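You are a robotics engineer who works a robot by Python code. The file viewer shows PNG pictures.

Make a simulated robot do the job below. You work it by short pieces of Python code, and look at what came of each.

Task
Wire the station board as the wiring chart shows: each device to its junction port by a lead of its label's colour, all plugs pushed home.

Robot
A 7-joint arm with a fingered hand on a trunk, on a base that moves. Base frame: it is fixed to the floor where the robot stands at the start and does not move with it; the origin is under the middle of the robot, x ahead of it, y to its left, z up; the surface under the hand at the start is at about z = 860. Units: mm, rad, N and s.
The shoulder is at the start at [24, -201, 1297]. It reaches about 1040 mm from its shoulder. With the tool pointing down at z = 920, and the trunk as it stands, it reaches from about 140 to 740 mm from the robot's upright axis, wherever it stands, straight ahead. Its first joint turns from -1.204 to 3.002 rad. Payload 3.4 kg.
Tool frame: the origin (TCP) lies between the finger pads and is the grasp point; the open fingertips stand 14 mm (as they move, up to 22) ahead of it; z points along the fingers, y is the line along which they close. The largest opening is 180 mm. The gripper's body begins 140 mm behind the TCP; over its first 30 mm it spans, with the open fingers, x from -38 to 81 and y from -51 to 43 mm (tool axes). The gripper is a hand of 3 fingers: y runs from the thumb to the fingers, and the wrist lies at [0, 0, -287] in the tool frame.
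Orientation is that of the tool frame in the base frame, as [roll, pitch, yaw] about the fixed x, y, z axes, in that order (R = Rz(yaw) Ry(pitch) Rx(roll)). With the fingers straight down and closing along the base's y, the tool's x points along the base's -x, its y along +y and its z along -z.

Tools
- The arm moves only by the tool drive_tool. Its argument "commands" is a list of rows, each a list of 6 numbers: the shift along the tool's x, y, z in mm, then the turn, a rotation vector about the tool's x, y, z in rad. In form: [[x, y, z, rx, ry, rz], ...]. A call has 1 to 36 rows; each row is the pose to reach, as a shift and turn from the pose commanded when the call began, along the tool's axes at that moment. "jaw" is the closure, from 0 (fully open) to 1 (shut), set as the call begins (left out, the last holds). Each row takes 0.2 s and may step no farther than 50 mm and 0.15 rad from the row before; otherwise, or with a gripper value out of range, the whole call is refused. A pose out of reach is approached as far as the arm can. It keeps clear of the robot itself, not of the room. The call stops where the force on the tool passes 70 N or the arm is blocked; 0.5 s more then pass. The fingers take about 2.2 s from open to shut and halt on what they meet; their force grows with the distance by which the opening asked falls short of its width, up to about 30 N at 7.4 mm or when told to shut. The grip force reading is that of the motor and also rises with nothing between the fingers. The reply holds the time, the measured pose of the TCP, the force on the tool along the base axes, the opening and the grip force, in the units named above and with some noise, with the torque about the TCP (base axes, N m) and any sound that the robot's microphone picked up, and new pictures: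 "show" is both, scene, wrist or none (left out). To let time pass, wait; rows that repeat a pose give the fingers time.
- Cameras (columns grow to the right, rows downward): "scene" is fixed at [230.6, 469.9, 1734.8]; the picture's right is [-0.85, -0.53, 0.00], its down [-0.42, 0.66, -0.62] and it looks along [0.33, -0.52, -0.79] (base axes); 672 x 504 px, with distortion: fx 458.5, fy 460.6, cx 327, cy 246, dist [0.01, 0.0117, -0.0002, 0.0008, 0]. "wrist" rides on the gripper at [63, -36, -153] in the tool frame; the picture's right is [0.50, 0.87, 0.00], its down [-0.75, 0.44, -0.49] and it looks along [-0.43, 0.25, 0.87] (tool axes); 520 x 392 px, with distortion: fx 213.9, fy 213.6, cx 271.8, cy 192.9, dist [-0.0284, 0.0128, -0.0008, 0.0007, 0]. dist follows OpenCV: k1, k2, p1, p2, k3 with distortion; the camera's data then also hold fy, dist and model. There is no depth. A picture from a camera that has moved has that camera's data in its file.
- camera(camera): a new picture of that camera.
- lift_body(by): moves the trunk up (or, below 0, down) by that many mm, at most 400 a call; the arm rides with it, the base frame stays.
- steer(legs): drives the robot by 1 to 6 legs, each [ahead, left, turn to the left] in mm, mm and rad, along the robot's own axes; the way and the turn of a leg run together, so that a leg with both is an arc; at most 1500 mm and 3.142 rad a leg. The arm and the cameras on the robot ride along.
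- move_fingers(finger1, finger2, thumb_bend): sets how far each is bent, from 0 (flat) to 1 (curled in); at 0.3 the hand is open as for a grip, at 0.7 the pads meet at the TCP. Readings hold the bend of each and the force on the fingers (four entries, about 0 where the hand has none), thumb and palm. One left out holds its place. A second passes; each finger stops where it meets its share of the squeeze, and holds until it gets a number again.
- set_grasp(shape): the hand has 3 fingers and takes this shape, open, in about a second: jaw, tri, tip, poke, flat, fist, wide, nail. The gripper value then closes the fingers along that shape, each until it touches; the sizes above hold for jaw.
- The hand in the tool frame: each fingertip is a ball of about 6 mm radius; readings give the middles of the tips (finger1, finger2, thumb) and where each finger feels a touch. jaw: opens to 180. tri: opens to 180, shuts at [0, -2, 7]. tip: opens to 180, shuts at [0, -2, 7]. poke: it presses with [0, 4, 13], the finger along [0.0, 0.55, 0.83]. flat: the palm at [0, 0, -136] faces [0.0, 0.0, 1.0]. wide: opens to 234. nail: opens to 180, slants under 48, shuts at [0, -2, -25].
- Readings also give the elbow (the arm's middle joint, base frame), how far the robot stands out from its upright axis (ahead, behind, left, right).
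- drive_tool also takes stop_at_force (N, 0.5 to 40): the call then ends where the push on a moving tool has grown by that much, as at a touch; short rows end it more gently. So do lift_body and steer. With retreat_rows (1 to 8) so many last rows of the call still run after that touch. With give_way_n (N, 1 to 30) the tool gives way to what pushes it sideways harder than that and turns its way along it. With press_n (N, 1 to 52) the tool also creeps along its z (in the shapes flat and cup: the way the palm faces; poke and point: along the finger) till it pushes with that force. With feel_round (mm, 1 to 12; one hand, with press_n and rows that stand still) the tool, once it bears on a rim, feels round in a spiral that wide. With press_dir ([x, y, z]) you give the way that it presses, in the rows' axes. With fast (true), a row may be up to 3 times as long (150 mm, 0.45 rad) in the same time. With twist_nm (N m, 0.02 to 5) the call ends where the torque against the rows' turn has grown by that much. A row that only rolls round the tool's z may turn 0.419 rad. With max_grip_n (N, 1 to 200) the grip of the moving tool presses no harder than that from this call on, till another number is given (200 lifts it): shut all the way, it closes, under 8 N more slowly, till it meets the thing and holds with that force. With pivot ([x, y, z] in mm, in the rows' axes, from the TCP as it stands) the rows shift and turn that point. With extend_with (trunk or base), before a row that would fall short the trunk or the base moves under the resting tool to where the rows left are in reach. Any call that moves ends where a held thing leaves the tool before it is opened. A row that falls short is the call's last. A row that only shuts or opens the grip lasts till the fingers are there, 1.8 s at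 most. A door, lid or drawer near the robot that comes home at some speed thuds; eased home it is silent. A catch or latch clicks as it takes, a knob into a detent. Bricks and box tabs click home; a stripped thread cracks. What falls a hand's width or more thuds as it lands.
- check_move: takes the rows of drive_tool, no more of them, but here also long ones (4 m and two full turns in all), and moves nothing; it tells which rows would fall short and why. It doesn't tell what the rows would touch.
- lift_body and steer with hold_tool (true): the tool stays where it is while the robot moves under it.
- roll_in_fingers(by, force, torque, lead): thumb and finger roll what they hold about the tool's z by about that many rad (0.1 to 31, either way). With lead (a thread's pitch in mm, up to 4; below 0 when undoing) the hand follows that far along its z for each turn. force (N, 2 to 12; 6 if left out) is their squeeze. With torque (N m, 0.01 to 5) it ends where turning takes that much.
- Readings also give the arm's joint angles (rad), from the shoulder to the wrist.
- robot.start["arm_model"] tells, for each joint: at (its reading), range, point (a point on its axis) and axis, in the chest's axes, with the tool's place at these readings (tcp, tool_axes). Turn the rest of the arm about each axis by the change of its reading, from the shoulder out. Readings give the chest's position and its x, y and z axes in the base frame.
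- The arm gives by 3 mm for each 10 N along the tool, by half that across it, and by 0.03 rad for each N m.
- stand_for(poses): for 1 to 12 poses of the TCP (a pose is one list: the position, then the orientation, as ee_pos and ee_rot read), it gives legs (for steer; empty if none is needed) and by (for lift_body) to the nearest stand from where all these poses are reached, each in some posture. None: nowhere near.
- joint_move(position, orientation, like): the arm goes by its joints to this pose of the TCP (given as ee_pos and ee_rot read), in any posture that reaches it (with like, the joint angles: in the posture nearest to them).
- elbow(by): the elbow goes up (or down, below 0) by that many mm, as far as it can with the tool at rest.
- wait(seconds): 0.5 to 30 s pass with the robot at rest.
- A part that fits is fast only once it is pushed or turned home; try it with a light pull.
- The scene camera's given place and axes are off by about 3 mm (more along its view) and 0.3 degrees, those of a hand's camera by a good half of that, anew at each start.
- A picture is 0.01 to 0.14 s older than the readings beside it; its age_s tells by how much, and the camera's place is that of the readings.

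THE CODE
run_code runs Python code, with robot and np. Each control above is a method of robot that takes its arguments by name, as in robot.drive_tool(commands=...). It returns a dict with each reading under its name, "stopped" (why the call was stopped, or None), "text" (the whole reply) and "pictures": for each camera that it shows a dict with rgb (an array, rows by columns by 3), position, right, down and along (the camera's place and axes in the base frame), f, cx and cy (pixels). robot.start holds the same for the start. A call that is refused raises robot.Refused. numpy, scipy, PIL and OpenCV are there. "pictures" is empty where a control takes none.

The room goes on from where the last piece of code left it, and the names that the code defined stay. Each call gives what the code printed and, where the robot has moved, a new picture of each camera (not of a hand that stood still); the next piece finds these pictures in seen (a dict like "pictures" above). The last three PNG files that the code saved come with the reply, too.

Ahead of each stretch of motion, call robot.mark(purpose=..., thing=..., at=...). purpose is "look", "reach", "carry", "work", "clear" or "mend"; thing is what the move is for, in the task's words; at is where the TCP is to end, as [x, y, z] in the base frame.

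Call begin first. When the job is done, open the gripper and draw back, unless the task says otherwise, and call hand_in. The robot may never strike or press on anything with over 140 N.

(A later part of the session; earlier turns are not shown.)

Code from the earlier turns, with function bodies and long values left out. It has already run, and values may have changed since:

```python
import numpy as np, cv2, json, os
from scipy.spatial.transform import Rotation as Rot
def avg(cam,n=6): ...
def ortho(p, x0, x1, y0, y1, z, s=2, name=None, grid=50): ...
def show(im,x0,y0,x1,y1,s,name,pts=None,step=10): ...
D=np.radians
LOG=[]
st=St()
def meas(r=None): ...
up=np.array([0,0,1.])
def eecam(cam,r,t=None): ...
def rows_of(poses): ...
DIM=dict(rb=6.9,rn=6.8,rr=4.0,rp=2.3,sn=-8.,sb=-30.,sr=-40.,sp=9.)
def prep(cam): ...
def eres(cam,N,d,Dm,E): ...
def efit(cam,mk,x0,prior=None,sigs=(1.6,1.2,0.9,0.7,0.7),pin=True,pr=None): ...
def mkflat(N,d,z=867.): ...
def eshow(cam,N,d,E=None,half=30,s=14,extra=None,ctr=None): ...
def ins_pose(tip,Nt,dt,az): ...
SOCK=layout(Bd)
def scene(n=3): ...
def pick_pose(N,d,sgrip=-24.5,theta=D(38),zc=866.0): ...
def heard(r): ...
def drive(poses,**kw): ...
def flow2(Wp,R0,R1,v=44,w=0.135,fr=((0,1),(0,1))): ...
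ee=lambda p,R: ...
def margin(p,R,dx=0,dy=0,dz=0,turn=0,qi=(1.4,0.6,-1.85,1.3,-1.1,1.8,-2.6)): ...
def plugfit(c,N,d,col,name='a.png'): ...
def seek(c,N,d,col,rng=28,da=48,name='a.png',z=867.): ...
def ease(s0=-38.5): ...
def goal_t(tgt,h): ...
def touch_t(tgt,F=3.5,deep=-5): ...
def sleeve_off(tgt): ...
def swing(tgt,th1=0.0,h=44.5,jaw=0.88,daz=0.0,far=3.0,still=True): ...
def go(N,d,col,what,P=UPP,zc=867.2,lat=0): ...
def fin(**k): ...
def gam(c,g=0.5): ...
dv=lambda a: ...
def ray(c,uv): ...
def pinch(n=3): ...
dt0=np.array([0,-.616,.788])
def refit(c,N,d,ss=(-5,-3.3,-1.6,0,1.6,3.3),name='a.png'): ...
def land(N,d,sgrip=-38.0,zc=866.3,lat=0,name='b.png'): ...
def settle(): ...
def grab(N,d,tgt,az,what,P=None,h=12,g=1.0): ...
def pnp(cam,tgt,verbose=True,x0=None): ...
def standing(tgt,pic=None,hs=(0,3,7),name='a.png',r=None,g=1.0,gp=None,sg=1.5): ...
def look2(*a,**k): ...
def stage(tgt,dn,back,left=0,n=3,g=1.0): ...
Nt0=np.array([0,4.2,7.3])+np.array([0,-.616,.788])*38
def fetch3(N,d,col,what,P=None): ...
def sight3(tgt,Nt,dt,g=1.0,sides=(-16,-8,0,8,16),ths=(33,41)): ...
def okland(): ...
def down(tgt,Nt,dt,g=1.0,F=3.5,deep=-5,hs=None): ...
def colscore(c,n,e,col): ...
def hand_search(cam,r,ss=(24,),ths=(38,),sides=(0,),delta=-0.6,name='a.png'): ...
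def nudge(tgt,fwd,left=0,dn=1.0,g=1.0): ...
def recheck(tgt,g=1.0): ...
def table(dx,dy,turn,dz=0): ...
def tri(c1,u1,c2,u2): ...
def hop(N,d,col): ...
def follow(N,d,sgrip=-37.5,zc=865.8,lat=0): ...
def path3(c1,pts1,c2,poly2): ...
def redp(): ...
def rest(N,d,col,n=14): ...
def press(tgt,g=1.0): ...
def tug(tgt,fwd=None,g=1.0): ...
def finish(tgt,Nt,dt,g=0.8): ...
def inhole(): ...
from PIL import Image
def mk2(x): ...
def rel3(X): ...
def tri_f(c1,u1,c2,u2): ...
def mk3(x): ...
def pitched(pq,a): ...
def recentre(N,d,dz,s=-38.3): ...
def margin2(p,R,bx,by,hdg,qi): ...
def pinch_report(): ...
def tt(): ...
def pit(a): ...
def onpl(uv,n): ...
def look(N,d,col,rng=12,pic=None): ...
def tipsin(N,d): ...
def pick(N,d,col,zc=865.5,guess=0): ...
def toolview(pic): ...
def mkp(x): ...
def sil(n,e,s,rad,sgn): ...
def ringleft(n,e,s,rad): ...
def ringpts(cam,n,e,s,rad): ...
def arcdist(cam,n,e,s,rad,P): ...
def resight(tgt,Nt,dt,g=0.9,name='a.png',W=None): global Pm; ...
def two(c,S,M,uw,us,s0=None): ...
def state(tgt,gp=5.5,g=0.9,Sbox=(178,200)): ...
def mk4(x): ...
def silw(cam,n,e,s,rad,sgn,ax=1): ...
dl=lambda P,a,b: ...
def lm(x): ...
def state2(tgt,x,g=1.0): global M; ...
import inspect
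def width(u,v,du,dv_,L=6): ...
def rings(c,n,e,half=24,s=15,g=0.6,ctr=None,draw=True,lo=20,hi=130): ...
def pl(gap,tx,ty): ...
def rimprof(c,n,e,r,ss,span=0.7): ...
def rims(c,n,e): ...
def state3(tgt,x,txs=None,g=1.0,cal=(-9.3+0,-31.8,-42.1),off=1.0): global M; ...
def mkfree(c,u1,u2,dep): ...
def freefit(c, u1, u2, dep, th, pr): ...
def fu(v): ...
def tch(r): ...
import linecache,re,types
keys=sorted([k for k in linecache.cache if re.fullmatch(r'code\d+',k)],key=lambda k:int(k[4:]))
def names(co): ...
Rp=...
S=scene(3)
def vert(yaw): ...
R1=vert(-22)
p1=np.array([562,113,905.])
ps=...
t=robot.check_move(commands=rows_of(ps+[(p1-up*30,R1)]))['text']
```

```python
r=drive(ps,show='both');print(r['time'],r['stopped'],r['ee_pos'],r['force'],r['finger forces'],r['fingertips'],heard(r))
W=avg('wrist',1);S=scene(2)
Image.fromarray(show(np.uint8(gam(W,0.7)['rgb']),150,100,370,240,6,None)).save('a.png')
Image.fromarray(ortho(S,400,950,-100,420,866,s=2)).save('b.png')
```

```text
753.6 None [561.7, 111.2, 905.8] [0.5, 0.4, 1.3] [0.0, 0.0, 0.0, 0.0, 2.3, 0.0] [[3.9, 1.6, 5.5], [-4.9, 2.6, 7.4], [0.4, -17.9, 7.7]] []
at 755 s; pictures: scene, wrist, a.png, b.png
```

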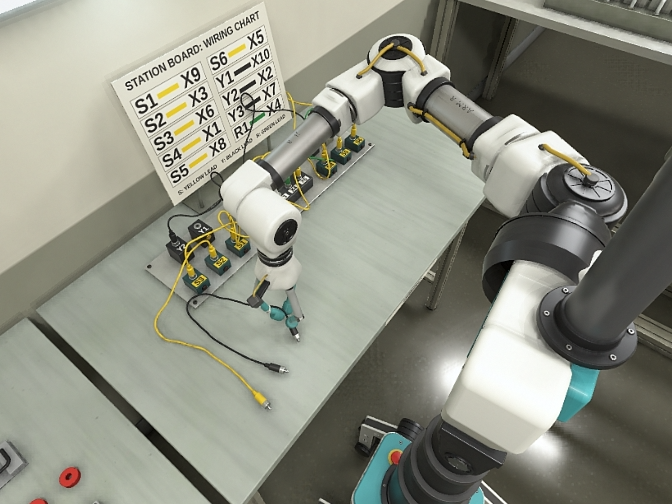

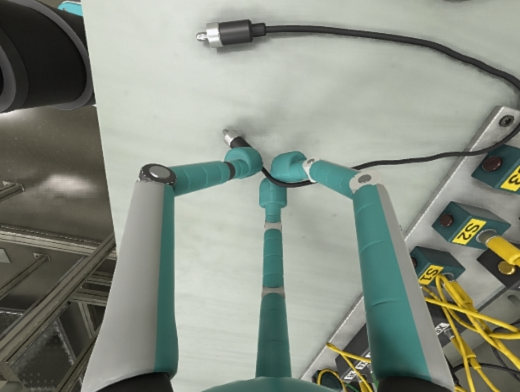

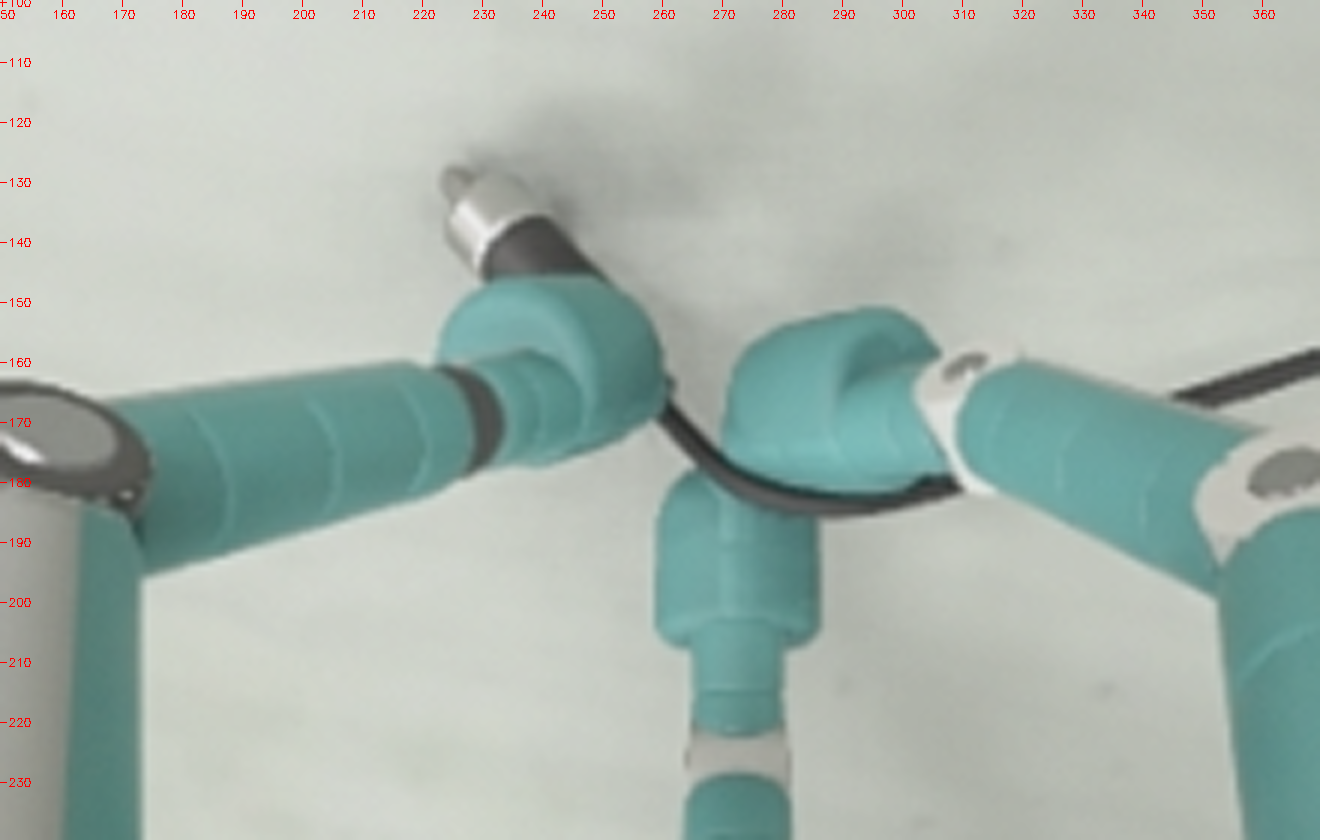

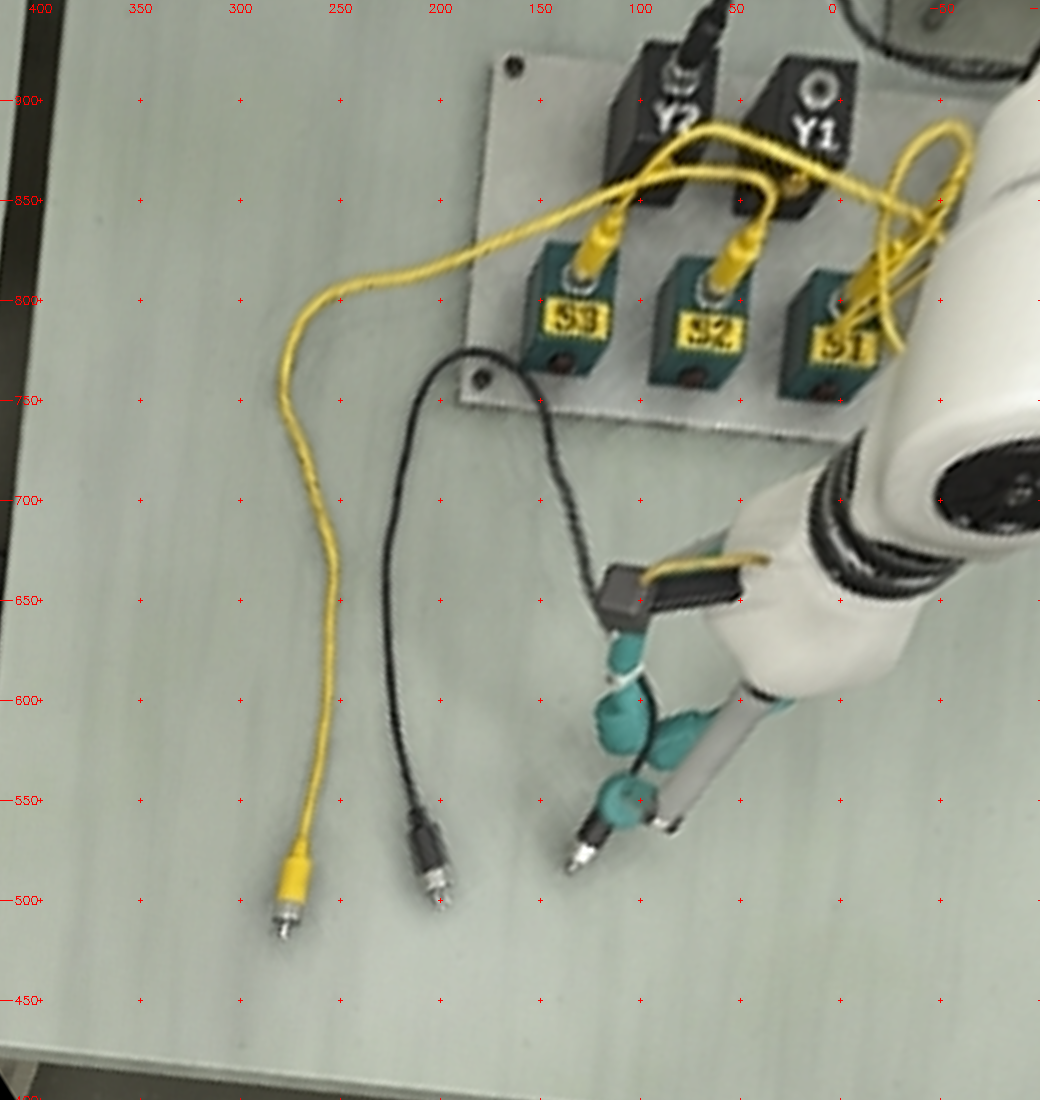

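```python
for r_ in LOG:
    if 'fingertips' not in r_ or 'ee_pos' not in r_: continue
    p_=np.array(r_['ee_pos']);k=min(SOCK,key=lambda k:np.linalg.norm(SOCK[k][:2]-p_[:2]-[6,0]));dd=p_-SOCK[k]
    if np.linalg.norm(dd[:2])<25 and dd[2]<75 and r_['time']>250:
        T_=np.array(r_['fingertips']);h=' '.join(heard(r_))
        print(r_['time'],k,'h %.0f'%dd[2],'Fz',r_['force'][2],r_['finger forces'][:2],'dx %.1f dy %.1f dz %.1f'%tuple(T_[0]-T_[1]),'y %.1f'%T_[:2,1].mean(),'SNAP' if 'snap' in h else '')
```

```text
.3 
350.4 Y2 h 48 Fz 0.1 [0.0, 0.1] dx 30.0 dy 1.5 dz 1.7 y 7.7 SNAP
351.5 Y2 h 51 Fz 0.1 [0.1, 0.1] dx 29.7 dy 2.0 dz 0.4 y 8.3 
354.3 Y2 h 45 Fz 13.2 [12.6, 10.8] dx 10.7 dy 4.3 dz 1.1 y 4.3 
355.1 Y2 h 47 Fz -6.6 [10.5, 8.9] dx 11.5 dy 4.1 dz 0.3 y 4.2 
356.1 Y2 h 52 Fz -0.2 [0.0, 0.0] dx 25.9 dy -0.1 dz 1.0 y 8.1 
388.6 X2 h 67 Fz -0.8 [4.4, 4.5] dx 15.6 dy -4.2 dz 1.0 y 4.4 
390.8 X2 h 52 Fz 2.3 [4.7, 5.1] dx 15.6 dy -4.2 dz 1.0 y 4.4 
391.7 X2 h 46 Fz 3.9 [5.7, 5.1] dx 13.7 dy -6.1 dz 0.8 y 5.3 
392.7 X2 h 42 Fz 9.3 [8.1, 4.7] dx 15.2 dy -6.7 dz 2.1 y 6.8 
393.5 X2 h 35 Fz 9.8 [8.6, 5.0] dx 14.7 dy -5.4 dz 1.5 y 7.4 SNAP
394.8 X2 h 46 Fz -0.8 [1.9, 1.1] dx 11.5 dy -4.7 dz 2.6 y 1.9 
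395.8 X2 h 46 Fz 0.6 [0.0, 0.1] dx 25.5 dy -2.5 dz -0.1 y 6.8 
408.0 S3 h 61 Fz -0.2 [4.1, 4.1] dx 16.5 dy -0.7 dz 0.3 y 4.6 
411.0 S3 h 51 Fz 3.3 [4.5, 4.6] dx 17.3 dy -0.8 dz -0.4 y 5.2 
411.9 S3 h 42 Fz 4.4 [3.6, 3.7] dx 11.3 dy 0.5 dz -0.4 y 7.0 
413.8 S3 h 37 Fz 11.5 [6.4, 5.9] dx 12.3 dy -0.2 dz -0.7 y 9.1 
414.7 S3 h 33 Fz 12.0 [6.2, 7.0] dx 12.3 dy -0.2 dz -0.7 y 9.1 SNAP
415.9 S3 h 41 Fz -1.7 [1.9, 1.8] dx 11.1 dy -2.0 dz -1.4 y 3.3 
416.8 S3 h 41 Fz 0.4 [0.0, 0.1] dx 25.8 dy -0.4 dz 0.8 y 8.3 
427.5 X6 h 63 Fz 0.6 [3.4, 3.3] dx 16.1 dy -6.7 dz -1.1 y 5.5 
430.8 X6 h 46 Fz 2.5 [3.4, 3.5] dx 14.7 dy -9.7 dz -1.4 y 7.0 
432.0 X6 h 40 Fz 8.6 [5.3, 5.1] dx 14.7 dy -9.4 dz -1.3 y 8.4 
433.1 X6 h 33 Fz 10.8 [7.3, 5.4] dx 14.7 dy -9.4 dz -0.1 y 10.0 SNAP
434.5 X6 h 42 Fz -0.7 [3.1, 2.7] dx 14.0 dy -8.3 dz -3.4 y 3.4 
435.3 X6 h 44 Fz -2.0 [3.3, 2.4] dx 14.2 dy -7.0 dz -3.2 y 2.8 
436.5 X6 h 45 Fz -1.2 [0.1, 0.0] dx 23.7 dy -1.7 dz 0.1 y 7.2 
448.3 X9 h 61 Fz 0.0 [3.3, 3.3] dx 16.6 dy -2.4 dz -1.4 y 7.5 
450.2 X9 h 51 Fz 2.1 [3.4, 3.5] dx 16.4 dy -2.1 dz -1.7 y 7.6 
451.6 X9 h 49 Fz 3.0 [3.5, 3.5] dx 15.6 dy -1.7 dz -1.2 y 7.5 
452.5 X9 h 42 Fz 8.5 [4.7, 5.3] dx 16.3 dy -3.4 dz -0.2 y 10.5 
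453.9 X9 h 36 Fz 9.2 [5.3, 4.8] dx 16.6 dy -3.9 dz -0.4 y 12.8 SNAP
455.2 X9 h 46 Fz -1.0 [1.8, 1.4] dx 17.2 dy -4.0 dz -1.2 y 6.6 
456.1 X9 h 45 Fz 0.1 [0.3, 0.1] dx 22.2 dy 1.1 dz -0.7 y 6.8 
479.0 X8 h 65 Fz -0.4 [5.1, 4.9] dx 15.2 dy 5.0 dz 1.4 y 5.9 
481.8 X8 h 49 Fz 2.4 [5.2, 5.2] dx 13.8 dy 6.2 dz 1.2 y 6.5 
482.8 X8 h 42 Fz 8.4 [4.9, 7.4] dx 13.0 dy 7.8 dz -0.2 y 8.4 
483.9 X8 h 38 Fz 15.3 [7.6, 10.3] dx 14.4 dy 7.7 dz -1.4 y 10.1 
485.3 X8 h 33 Fz 17.0 [6.5, 11.5] dx 15.3 dy 5.8 dz -0.5 y 12.5 SNAP
486.6 X8 h 45 Fz -1.0 [2.0, 1.6] dx 15.8 dy 5.3 dz -0.4 y 7.7 
487.6 X8 h 45 Fz -1.0 [0.0, 0.0] dx 26.0 dy 1.0 dz -0.4 y 6.7 
500.8 S5 h 64 Fz -0.1 [4.5, 4.6] dx 14.7 dy 4.7 dz 0.0 y 3.6 
503.0 S5 h 49 Fz 2.6 [4.8, 4.9] dx 15.7 dy 5.8 dz 0.6 y 6.1 
504.1 S5 h 43 Fz 8.9 [4.8, 8.2] dx 13.8 dy 5.2 dz -0.4 y 7.6 
505.3 S5 h 36 Fz 10.5 [5.5, 7.8] dx 14.9 dy 6.5 dz -0.9 y 8.9 SNAP
506.6 S5 h 44 Fz -2.5 [2.3, 2.0] dx 14.6 dy 6.5 dz 0.0 y 4.0 
507.8 S5 h 44 Fz 0.5 [0.0, 0.1] dx 26.5 dy 0.9 dz 0.3 y 7.3 
519.6 Y3 h 66 Fz 1.1 [4.4, 4.4] dx 16.9 dy -0.3 dz 0.3 y 4.9 
522.1 Y3 h 48 Fz 3.3 [5.1, 5.1] dx 15.4 dy 0.1 dz 0.3 y 5.2 
523.3 Y3 h 44 Fz 7.8 [6.6, 6.2] dx 17.3 dy -1.5 dz 1.6 y 8.1 
524.6 Y3 h 34 Fz 9.3 [6.5, 5.4] dx 16.2 dy 0.7 dz -0.2 y 9.7 SNAP
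526.2 Y3 h 42 Fz -1.9 [2.3, 2.2] dx 17.2 dy 0.2 dz -0.2 y 4.9 
527.0 Y3 h 43 Fz 0.2 [0.1, 0.0] dx 27.2 dy -1.8 dz -0.6 y 7.7 
538.4 X7 h 63 Fz 0.7 [4.9, 4.8] dx 16.6 dy 2.7 dz -0.3 y 4.8 
540.6 X7 h 49 Fz 2.6 [5.0, 5.0] dx 14.1 dy 3.4 dz 1.0 y 4.9 
541.7 X7 h 43 Fz 8.0 [5.2, 7.6] dx 14.1 dy 5.6 dz 1.2 y 8.2 
542.9 X7 h 37 Fz 11.5 [5.6, 8.4] dx 15.6 dy 4.7 dz -1.4 y 8.8 SNAP
544.3 X7 h 46 Fz -0.3 [1.9, 1.6] dx 14.1 dy 3.7 dz 0.9 y 2.2 
545.3 X7 h 46 Fz 1.0 [0.0, 0.0] dx 28.4 dy 2.0 dz 0.5 y 7.3 
557.7 X5 h 64 Fz 0.0 [4.3, 4.2] dx 15.7 dy 0.2 dz 0.8 y 3.9 
560.1 X5 h 49 Fz 2.3 [4.5, 4.6] dx 16.3 dy 0.8 dz 1.1 y 4.2 
561.0 X5 h 40 Fz 5.1 [4.7, 4.8] dx 12.6 dy 1.3 dz 1.4 y 5.7 
562.2 X5 h 36 Fz 11.2 [6.0, 6.1] dx 14.6 dy 2.0 dz 0.3 y 10.1 
563.1 X5 h 32 Fz 12.7 [6.4, 6.6] dx 13.4 dy 2.2 dz 1.2 y 11.2 SNAP
564.2 X5 h 38 Fz -3.1 [1.5, 1.3] dx 13.3 dy 1.7 dz 0.4 y 4.7 
565.4 X5 h 41 Fz 0.4 [0.0, 0.1] dx 26.6 dy -0.8 dz 1.0 y 8.7 
575.3 S6 h 64 Fz -1.2 [3.2, 3.3] dx 16.1 dy -1.1 dz -0.9 y 3.5 
577.4 S6 h 49 Fz 3.0 [3.4, 3.3] dx 16.2 dy -1.1 dz -1.5 y 4.2 
578.6 S6 h 42 Fz 6.2 [2.2, 4.7] dx 18.2 dy 1.1 dz 0.4 y 5.8 
580.0 S6 h 31 Fz 0.1 [0.8, 0.5] dx 19.7 dy 6.6 dz 0.3 y 3.4 
580.9 S6 h 31 Fz 0.4 [0.0, 0.1] dx 30.3 dy 0.5 dz -0.3 y 8.2 
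582.0 S6 h 48 Fz -0.4 [0.0, 0.0] dx 29.8 dy -0.6 dz -0.6 y 8.7 
582.6 S6 h 49 Fz -0.3 [0.0, 0.0] dx 29.8 dy -0.6 dz -0.6 y 8.7 
583.9 S6 h 49 Fz 1.9 [3.5, 3.5] dx 15.8 dy -0.3 dz -0.6 y 3.9 
584.9 S6 h 42 Fz 2.1 [3.0, 3.2] dx 14.4 dy 0.2 dz -0.3 y 5.1 
586.4 S6 h 38 Fz 8.0 [3.0, 4.3] dx 16.7 dy -0.7 dz 0.5 y 8.9 
587.6 S6 h 29 Fz 1.2 [1.4, 1.6] dx 23.4 dy 0.4 dz 1.9 y 6.2 
588.8 S6 h 30 Fz 0.3 [0.0, 0.0] dx 33.0 dy 1.3 dz 1.4 y 8.6 
589.8 S6 h 47 Fz 0.4 [0.0, 0.0] dx 33.4 dy 2.3 dz 0.9 y 9.1 
591.0 S6 h 47 Fz 1.9 [3.7, 3.3] dx 15.4 dy 0.0 dz 0.0 y 4.2 
592.1 S6 h 47 Fz 2.1 [0.0, 0.1] dx 6.1 dy 0.6 dz -0.5 y 4.1 
593.3 S6 h 47 Fz 0.4 [0.0, 0.1] dx 23.0 dy -0.4 dz -0.2 y 6.6 
594.9 S6 h 48 Fz 0.6 [0.1, 0.1] dx 22.6 dy -0.1 dz 0.9 y 6.8 
596.0 S6 h 48 Fz 0.6 [3.6, 3.7] dx 16.5 dy 0.0 dz 0.3 y 3.1 
597.2 S6 h 43 Fz 7.1 [2.6, 4.1] dx 18.9 dy 1.1 dz -1.8 y 5.7 
598.1 S6 h 43 Fz 5.8 [1.1, 5.5] dx 16.8 dy 4.1 dz 0.8 y 5.5 
599.0 S6 h 44 Fz 7.1 [8.2, 3.8] dx 15.8 dy -0.5 dz -1.4 y 2.0 
600.3 S6 h 46 Fz 7.8 [4.8, 7.3] dx 14.2 dy -1.8 dz -2.2 y 3.4 
601.5 S6 h 43 Fz 12.1 [6.7, 7.6] dx 14.3 dy 0.7 dz 1.6 y 4.6 
602.7 S6 h 40 Fz 11.5 [6.0, 8.3] dx 15.0 dy -2.3 dz -1.1 y 4.9 SNAP
604.0 S6 h 40 Fz 0.5 [1.8, 3.5] dx 14.2 dy -0.3 dz -0.8 y 7.2 
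605.9 S6 h 49 Fz 0.7 [3.5, 1.3] dx 7.9 dy -6.9 dz 1.0 y 5.0 
607.7 S6 h 47 Fz -0.6 [0.0, 0.1] dx 31.7 dy -0.7 dz -0.9 y 8.2 
665.3 S2 h 65 Fz 0.3 [2.6, 2.7] dx 17.1 dy 0.2 dz -0.2 y 8.0 
667.5 S2 h 48 Fz 2.0 [2.7, 2.7] dx 17.7 dy -1.3 dz 0.4 y 8.8 
669.2 S2 h 46 Fz 0.0 [4.0, 3.8] dx 14.8 dy 0.1 dz 0.1 y 5.8 
670.1 S2 h 42 Fz 7.2 [6.4, 7.0] dx 14.9 dy -1.0 dz 0.4 y 6.4 
671.3 S2 h 37 Fz 10.6 [6.0, 6.4] dx 15.6 dy -1.9 dz -0.8 y 9.1 SNAP
672.8 S2 h 46 Fz -2.8 [2.4, 2.2] dx 16.0 dy -0.8 dz 0.2 y 4.3 
673.6 S2 h 45 Fz 0.1 [0.0, 0.1] dx 26.5 dy -0.3 dz -0.4 y 6.9 
703.8 Y1 h 65 Fz -0.1 [4.6, 4.9] dx 15.2 dy -5.3 dz -1.0 y 4.8 
706.3 Y1 h 64 Fz -0.6 [4.4, 4.8] dx 15.2 dy -5.3 dz -1.0 y 4.8 
707.4 Y1 h 64 Fz -0.4 [4.1, 4.8] dx 14.5 dy -7.6 dz -2.0 y 5.5 
709.8 Y1 h 54 Fz 1.1 [3.9, 4.1] dx 14.3 dy -7.8 dz -1.3 y 6.7 
710.7 Y1 h 56 Fz -0.2 [2.9, 4.0] dx 13.2 dy -9.7 dz -3.0 y 6.2 
712.5 Y1 h 55 Fz 1.2 [3.3, 3.9] dx 13.1 dy -10.3 dz -2.6 y 6.5 
713.7 Y1 h 55 Fz -0.2 [3.2, 3.6] dx 13.1 dy -10.8 dz -3.1 y 5.8 
715.1 Y1 h 51 Fz 3.1 [4.3, 3.4] dx 13.8 dy -11.1 dz -2.6 y 6.8 
716.3 Y1 h 49 Fz 2.5 [4.3, 2.9] dx 9.0 dy -11.3 dz -2.9 y 6.5 
717.2 Y1 h 46 Fz 0.1 [0.2, 0.0] dx 19.2 dy -7.9 dz -2.5 y 9.6 
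718.3 Y1 h 48 Fz -0.1 [0.0, 0.1] dx 23.4 dy -2.2 dz -1.6 y 8.2 
719.0 Y1 h 47 Fz -0.5 [0.0, 0.0] dx 26.4 dy -0.9 dz -0.1 y 7.5 
720.7 Y1 h 49 Fz 0.1 [0.0, 0.1] dx 26.4 dy -0.9 dz -0.1 y 7.5 
721.8 Y1 h 49 Fz 1.1 [0.0, 0.0] dx 26.4 dy -0.9 dz -0.1 y 7.5 
722.5 Y1 h 48 Fz 0.6 [0.1, 0.0] dx 26.4 dy -0.9 dz -0.1 y 7.5 
724.0 Y1 h 48 Fz 0.9 [0.5, 0.0] dx 15.3 dy -3.3 dz -1.7 y 5.0 
729.3 Y1 h 49 Fz 0.4 [0.2, 0.1] dx 17.5 dy -0.5 dz 0.2 y 5.0 
730.1 Y1 h 48 Fz -0.5 [0.2, 0.0] dx 24.7 dy -2.0 dz 1.0 y 7.4 
730.9 Y1 h 47 Fz -1.1 [0.2, 0.0] dx 24.7 dy -2.0 dz 1.0 y 7.4 
732.4 Y1 h 47 Fz 0.6 [0.9, 0.0] dx 17.3 dy -1.3 dz -1.2 y 4.8 
734.2 Y1 h 47 Fz 0.1 [1.2, 0.1] dx 15.3 dy 0.0 dz -1.3 y 3.1 
736.1 Y1 h 47 Fz 0.4 [0.8, 0.1] dx 17.7 dy -0.5 dz 0.9 y 5.5 
737.9 Y1 h 47 Fz 0.2 [0.1, 0.0] dx 23.2 dy 0.3 dz 0.4 y 5.8 
739.1 Y1 h 47 Fz -0.3 [0.3, 0.0] dx 24.1 dy -1.0 dz 0.4 y 6.5 
741.0 Y1 h 47 Fz 0.2 [0.7, 0.1] dx 21.3 dy -1.7 dz 0.6 y 6.2 
742.8 Y1 h 47 Fz -0.2 [1.0, 0.6] dx 17.4 dy 0.8 dz -1.1 y 6.2 
744.8 Y1 h 49 Fz 0.2 [0.0, 1.6] dx 10.8 dy 1.5 dz 2.0 y 4.3 
749.4 Y1 h 49 Fz 1.0 [0.0, 0.0] dx 9.6 dy 0.8 dz -0.3 y 1.7
at 755 s; pictures: none, as the robot has not moved
```

```python
st.col='k'
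st.p,st.R=meas();p0,R0=st.p.copy(),st.R.copy();Pt=np.array([0,2.,6.5])
_,Rp=pick_pose(np.array([523,130,867.]),dv(-20),sgrip=-38.6,zc=865.5)
c0=p0+R0@Pt;c1=np.array([574,104,871.]);rv=Rot.from_matrix(R0.T@Rp).as_rotvec();print(c0,np.linalg.norm(rv))
ps=[]
for a,b in ((.06,.02),(.2,.1),(.35,.22),(.5,.36),(.65,.52),(.79,.7),(.91,.87),(.98,.97),(1,1)):
    Rk=R0@Rot.from_rotvec(rv*a).as_matrix();ps.append((c0+(c1-c0)*b-Rk@Pt,Rk))
t=robot.check_move(commands=rows_of(ps))['text'];print(t)
if 'every row is in reach' in t:
    robot.mark(purpose='mend',thing='lay the black plug on the table',at=[float(v) for v in ps[-1][0]])
    r=drive(ps,show='wrist');print(r['time'],r['stopped'],r['ee_pos'],r['force'],r['finger forces'],r['fingertips'])
    W0=r['pictures']['wrist']
    r=fin(finger1=0.658,finger2=0.658,thumb_bend=0.632)
    W=avg('wrist',1);S=scene(2)
    Image.fromarray(np.vstack([show(np.uint8(gam(w,0.7)['rgb']),170,110,370,215,6,None) for w in (W0,W)])).save('a.png')
    Image.fromarray(ortho(S,400,850,0,350,866,s=2)).save('b.png')
```

```text
[563.55 110.44 899.3 ] 0.9074972574406664
every row is in reach
fingertips at the last pose, as now bent (base frame): [[575.0, 108.0, 871.0], [572.0, 99.0, 870.0], [562.0, 109.0, 885.0]]
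759.7 None [576.7, 103.5, 877.5] [-0.5, 0.1, -0.1] [0.0, 0.1, 0.1, 0.0, 0.1, 0.1] [[4.6, 1.4, 6.6], [-4.8, 3.5, 6.5], [0.2, -18.8, 7.3]]
   761.1 [0.64, 0.65, 0.63] [1.4, 1.8] [[17.3, 9.4, 7.1], [-15.5, 9.2, 7.1]] [[14.5, 12.0, 14.8], [-13.8, 12.5, 15.2], None] z [867.  867.2] Fz 1.06
at 762 s; pictures: scene, wrist, a.png, b.png
```

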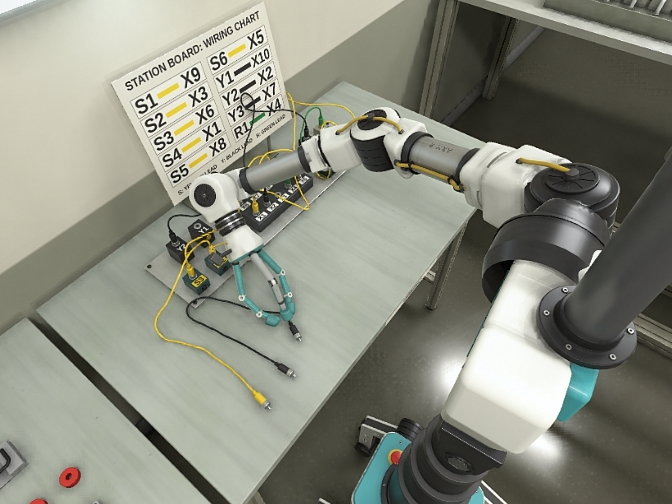

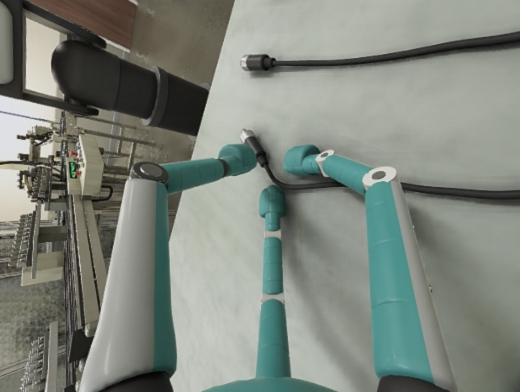

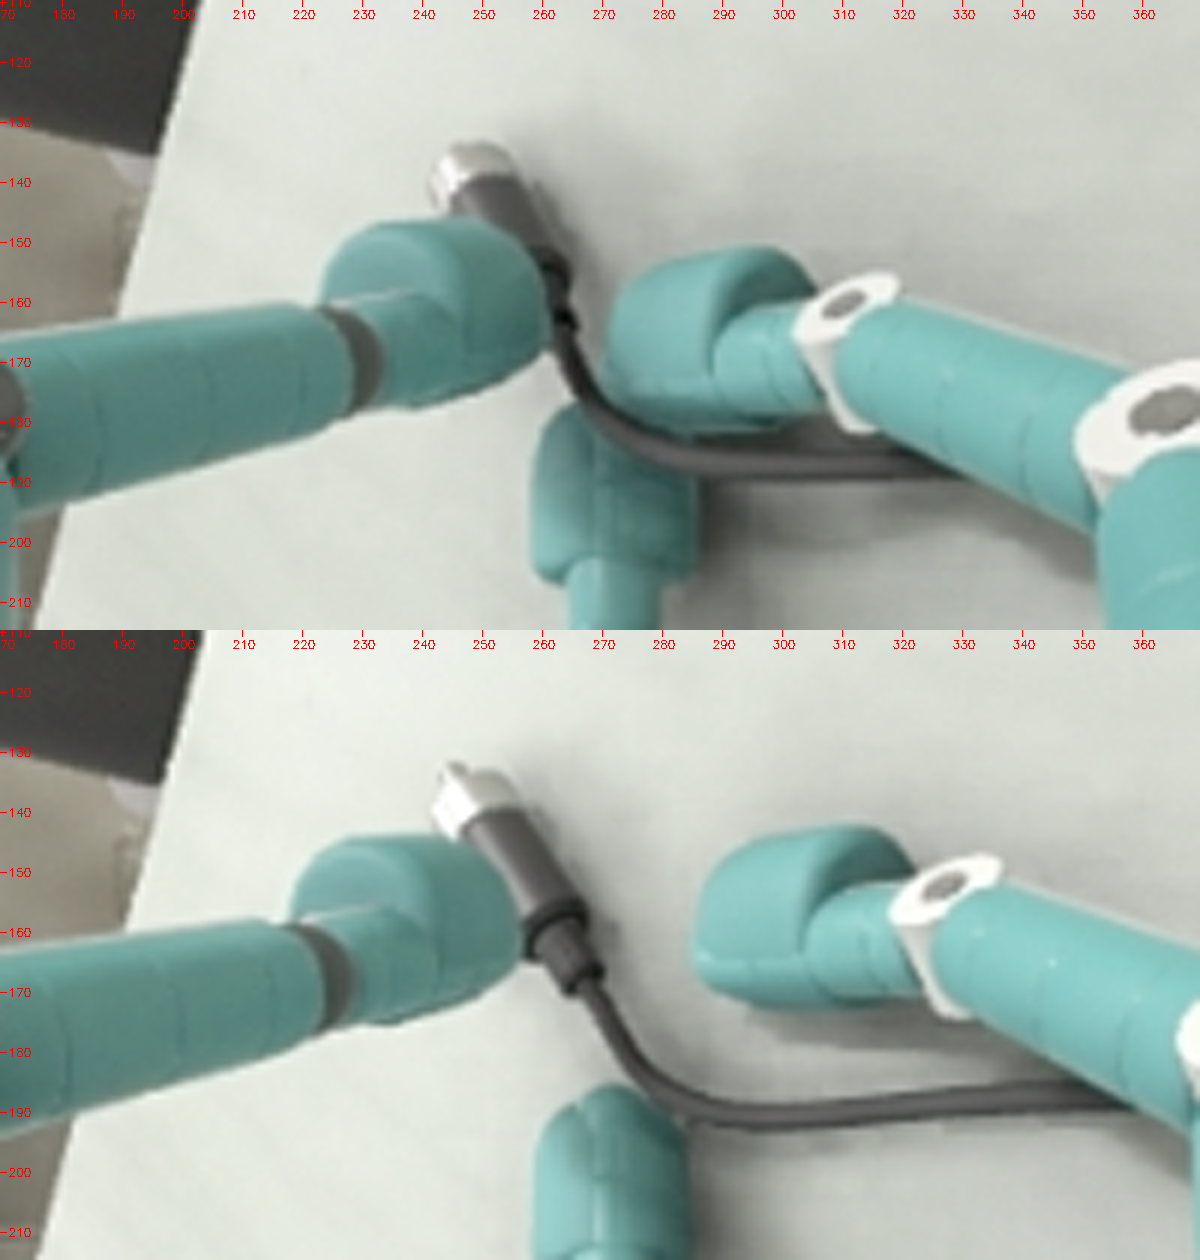

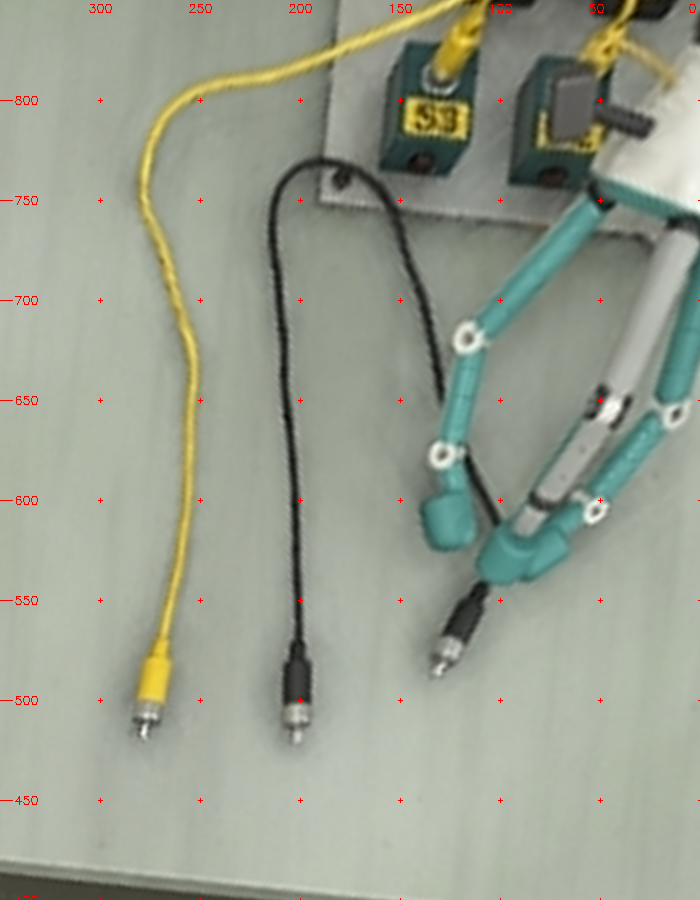

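```python
c=eecam(avg('wrist',1),st.r);st.cam=c
N,d=seek(c,np.array([523,127,867.]),dv(-27),'k',rng=10,da=15,name='b.png')
if st.rms<0.7 and st.nE>25:
    robot.mark(purpose='reach',thing='black plug for Y1',at=[float(v) for v in pick_pose(N,d,sgrip=-38.6,zc=865.5)[0]])
    N,d,ok=pick(N,d,'k')
    W=avg('wrist',1);Image.fromarray(show(np.uint8(gam(W,0.7)['rgb']),200,120,340,215,9,None)).save('a.png')
```

```text
plug [512.  132.4 867. ] yaw -27.1 match 21 rms 0.35 n=82 moved [-11.    5.4]
plug [505.4 140.7 867. ] yaw -32.3 match 24 rms 0.36 n=81 moved [-6.6  8.4]
plug [509.4 144.5 867. ] yaw -42.6 match 25 rms 0.36 n=72 moved [4.  3.7]
at rest
landed 766.8
plug [508.2 148.4 867. ] yaw -43.6 match 22 rms 0.38 n=37 moved [-1.2  4. ]
   tips [[-66.7, 27.7, -0.6], [-76.1, -2.2, -0.5]] F -0.1 [0.0, 0.0]
adjusted 768.7 [-35.  21.   0.] -1.8
plug [498.7 146.  867. ] yaw -35.5 match 28 rms 0.32 n=66 moved [-6.9 -4.8]
   tips [[-35.9, 20.2, 1.1], [-41.8, -9.2, 0.4]] F 2.4 [1.7, 1.6]
NOT PLACED
at 769 s; pictures: scene, wrist, b.png, a.png
```

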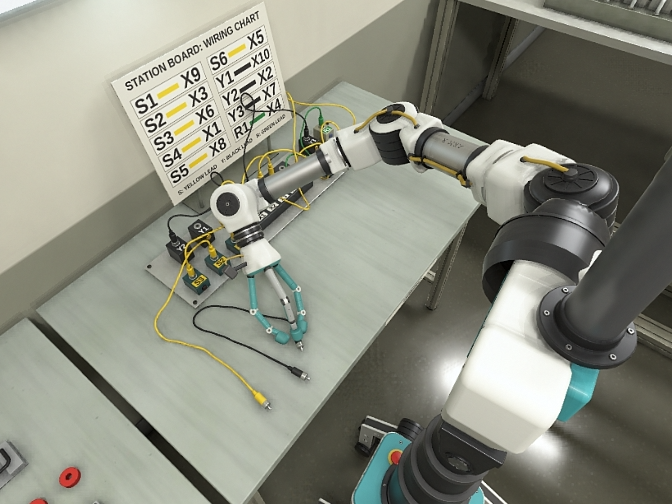

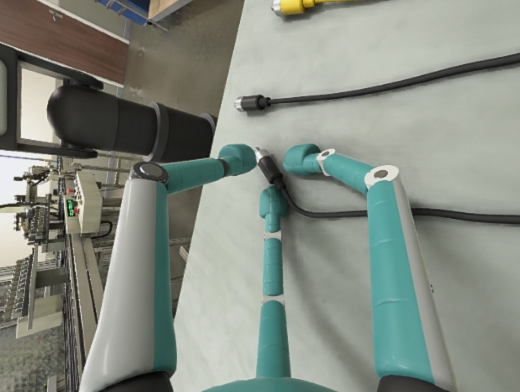

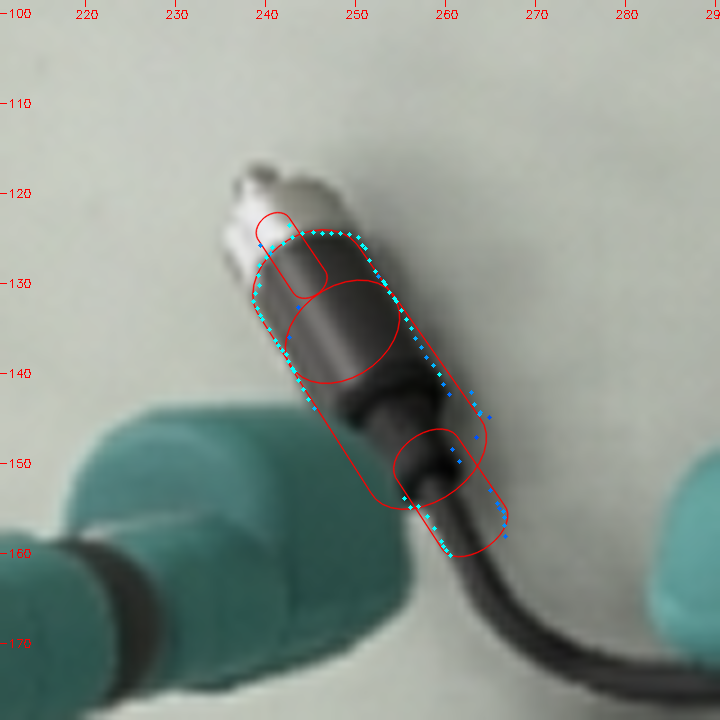

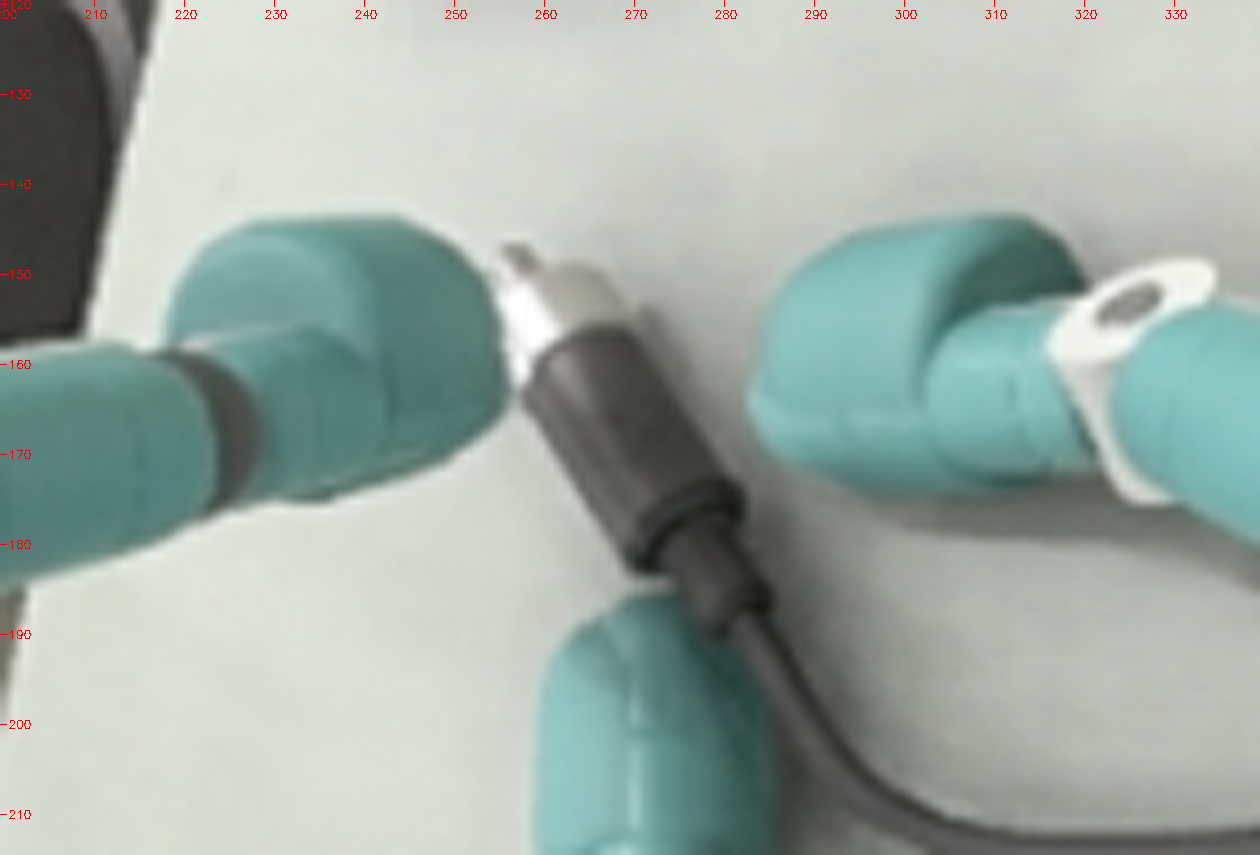

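```python
W=avg('wrist',1);S=scene(1);c=eecam(W,st.r);st.cam=c
Image.fromarray(np.hstack([ortho(S,400,620,60,300,867,s=3),ortho(c,400,620,60,300,867,s=3)])).save('b.png')
Image.fromarray(show(np.uint8(gam(W,0.7)['rgb']),200,120,340,215,9,None)).save('a.png')
p,R=meas();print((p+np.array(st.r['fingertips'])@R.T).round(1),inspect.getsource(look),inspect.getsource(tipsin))
```

```text
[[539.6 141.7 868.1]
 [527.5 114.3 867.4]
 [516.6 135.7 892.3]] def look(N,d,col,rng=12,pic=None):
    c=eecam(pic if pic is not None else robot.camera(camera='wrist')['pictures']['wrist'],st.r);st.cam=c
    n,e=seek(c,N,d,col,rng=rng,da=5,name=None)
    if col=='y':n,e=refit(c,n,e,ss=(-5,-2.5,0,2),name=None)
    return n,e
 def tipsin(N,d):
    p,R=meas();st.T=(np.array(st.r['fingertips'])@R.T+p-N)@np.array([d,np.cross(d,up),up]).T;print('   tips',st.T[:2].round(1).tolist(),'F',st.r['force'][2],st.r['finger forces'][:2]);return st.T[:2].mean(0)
at 769 s; pictures: b.png, a.png
```

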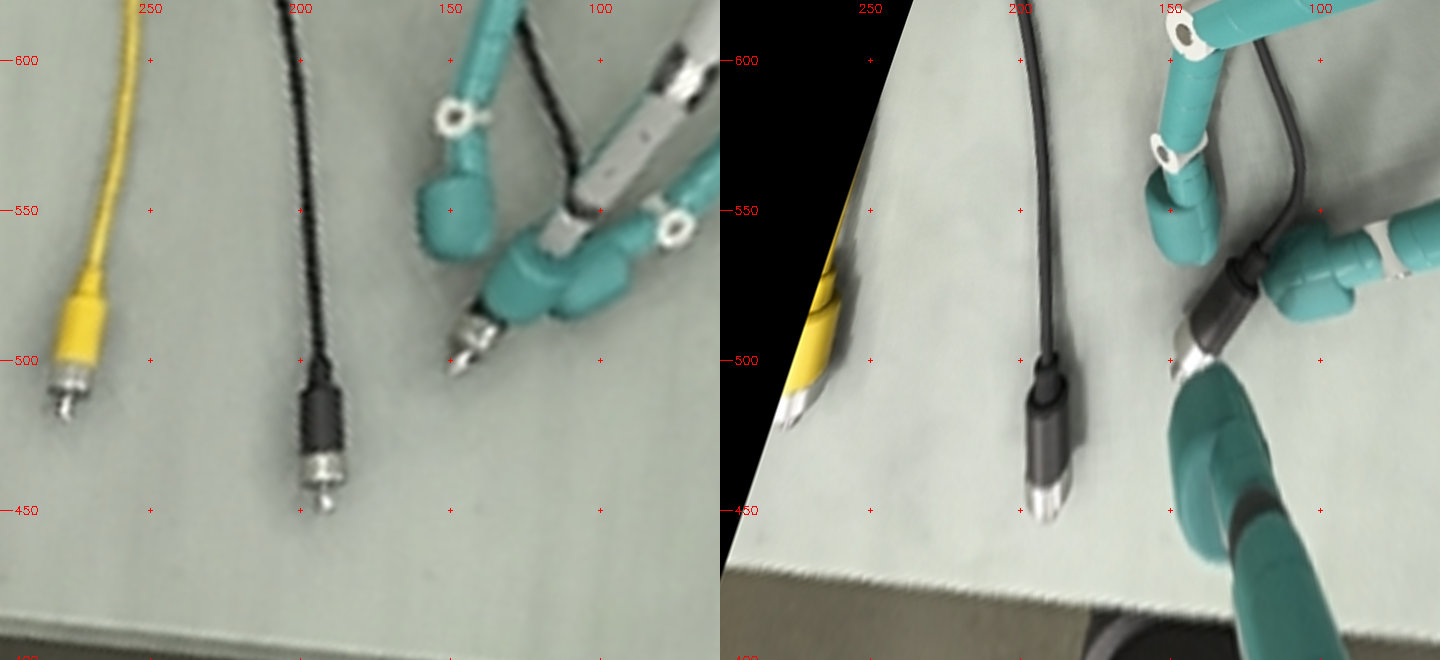

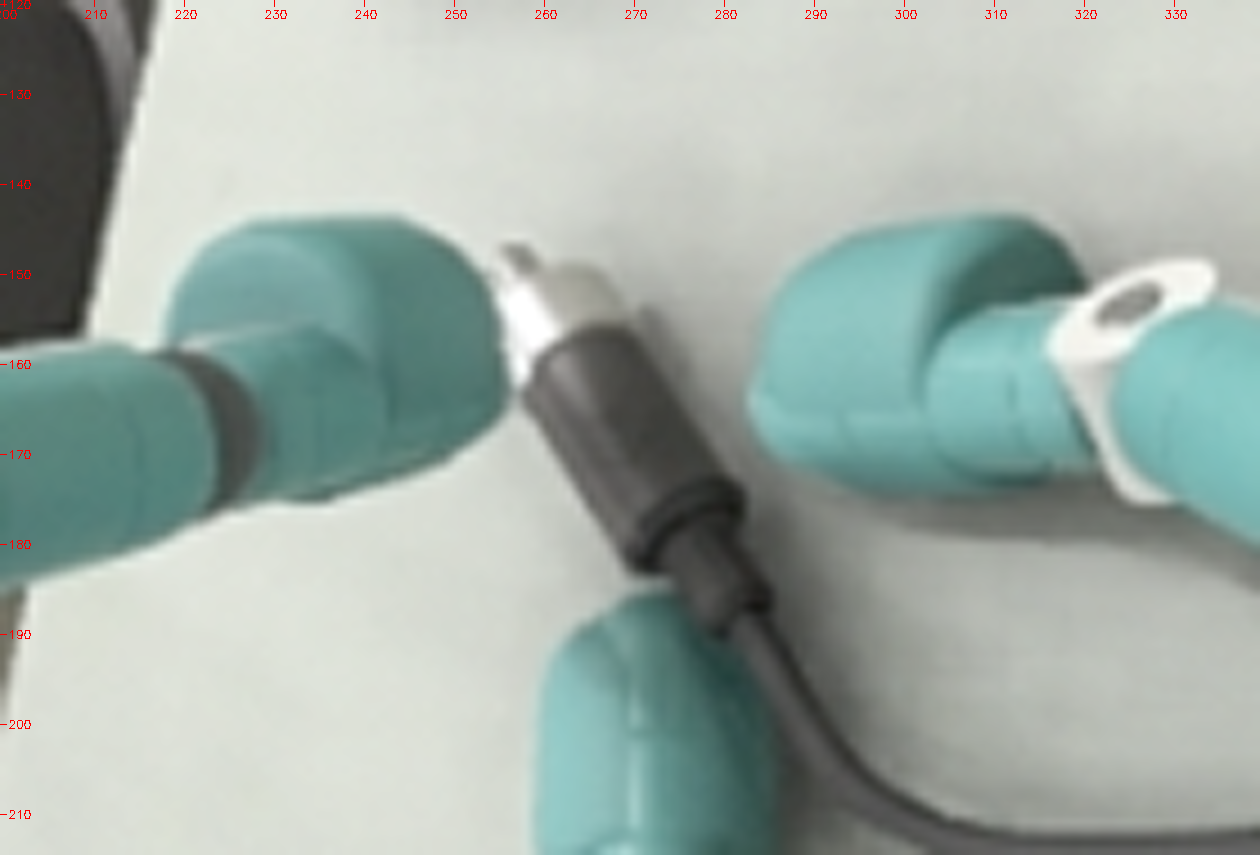

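```python
W=avg('wrist',4);c=eecam(W,st.r);st.cam=c;pr=prep(c);best=[]
for sx in (-3,0,3):
  for yw in (-30,-36):
    N0=np.array([503,143,867.])+dv(yw)*sx
    (n,e),x_,E,rms=efit(c,mkflat(N0,dv(yw),867.),[0,0,0],sigs=(1.6,1.1,0.8,0.7),pr=pr);res=np.abs(eres(c,n,e,DIM,E))/np.sqrt(E[3]);sc=(E[3]*np.exp(-(res/0.45)**2)).sum()
    best.append((sc,n,e,E));print(n.round(1),round(np.degrees(np.arctan2(-e[1],-e[0])),1),round(sc),round(rms,2),rims(c,n,e).round(1))
best.sort(key=lambda b:-b[0]);sc,N,d,E=best[0];tipsin(N,d)
Image.fromarray(np.hstack([eshow(c,N,d,E,half=30,s=12),rings(c,N,d,half=30,s=12,hi=200)])).save('a.png')
```

```text
[502.1 143.3 867. ] -34.3 59 0.29 [ -8.9 -28.9 -39.7]
[502.3 143.4 867. ] -35.0 62 0.29 [ -8.8 -28.8 -39.5]
[502.3 143.4 867. ] -34.9 62 0.3 [ -8.8 -28.8 -39.5]
[502.3 143.4 867. ] -34.9 62 0.3 [ -8.8 -28.8 -39.5]
[502.3 143.4 867. ] -34.8 63 0.3 [ -8.9 -28.8 -39.5]
[502.3 143.4 867. ] -34.9 62 0.3 [ -8.8 -28.8 -39.5]
   tips [[-31.7, 19.9, 1.1], [-37.3, -9.5, 0.4]] F 2.4 [1.7, 1.6]
at 769 s; pictures: a.png
```

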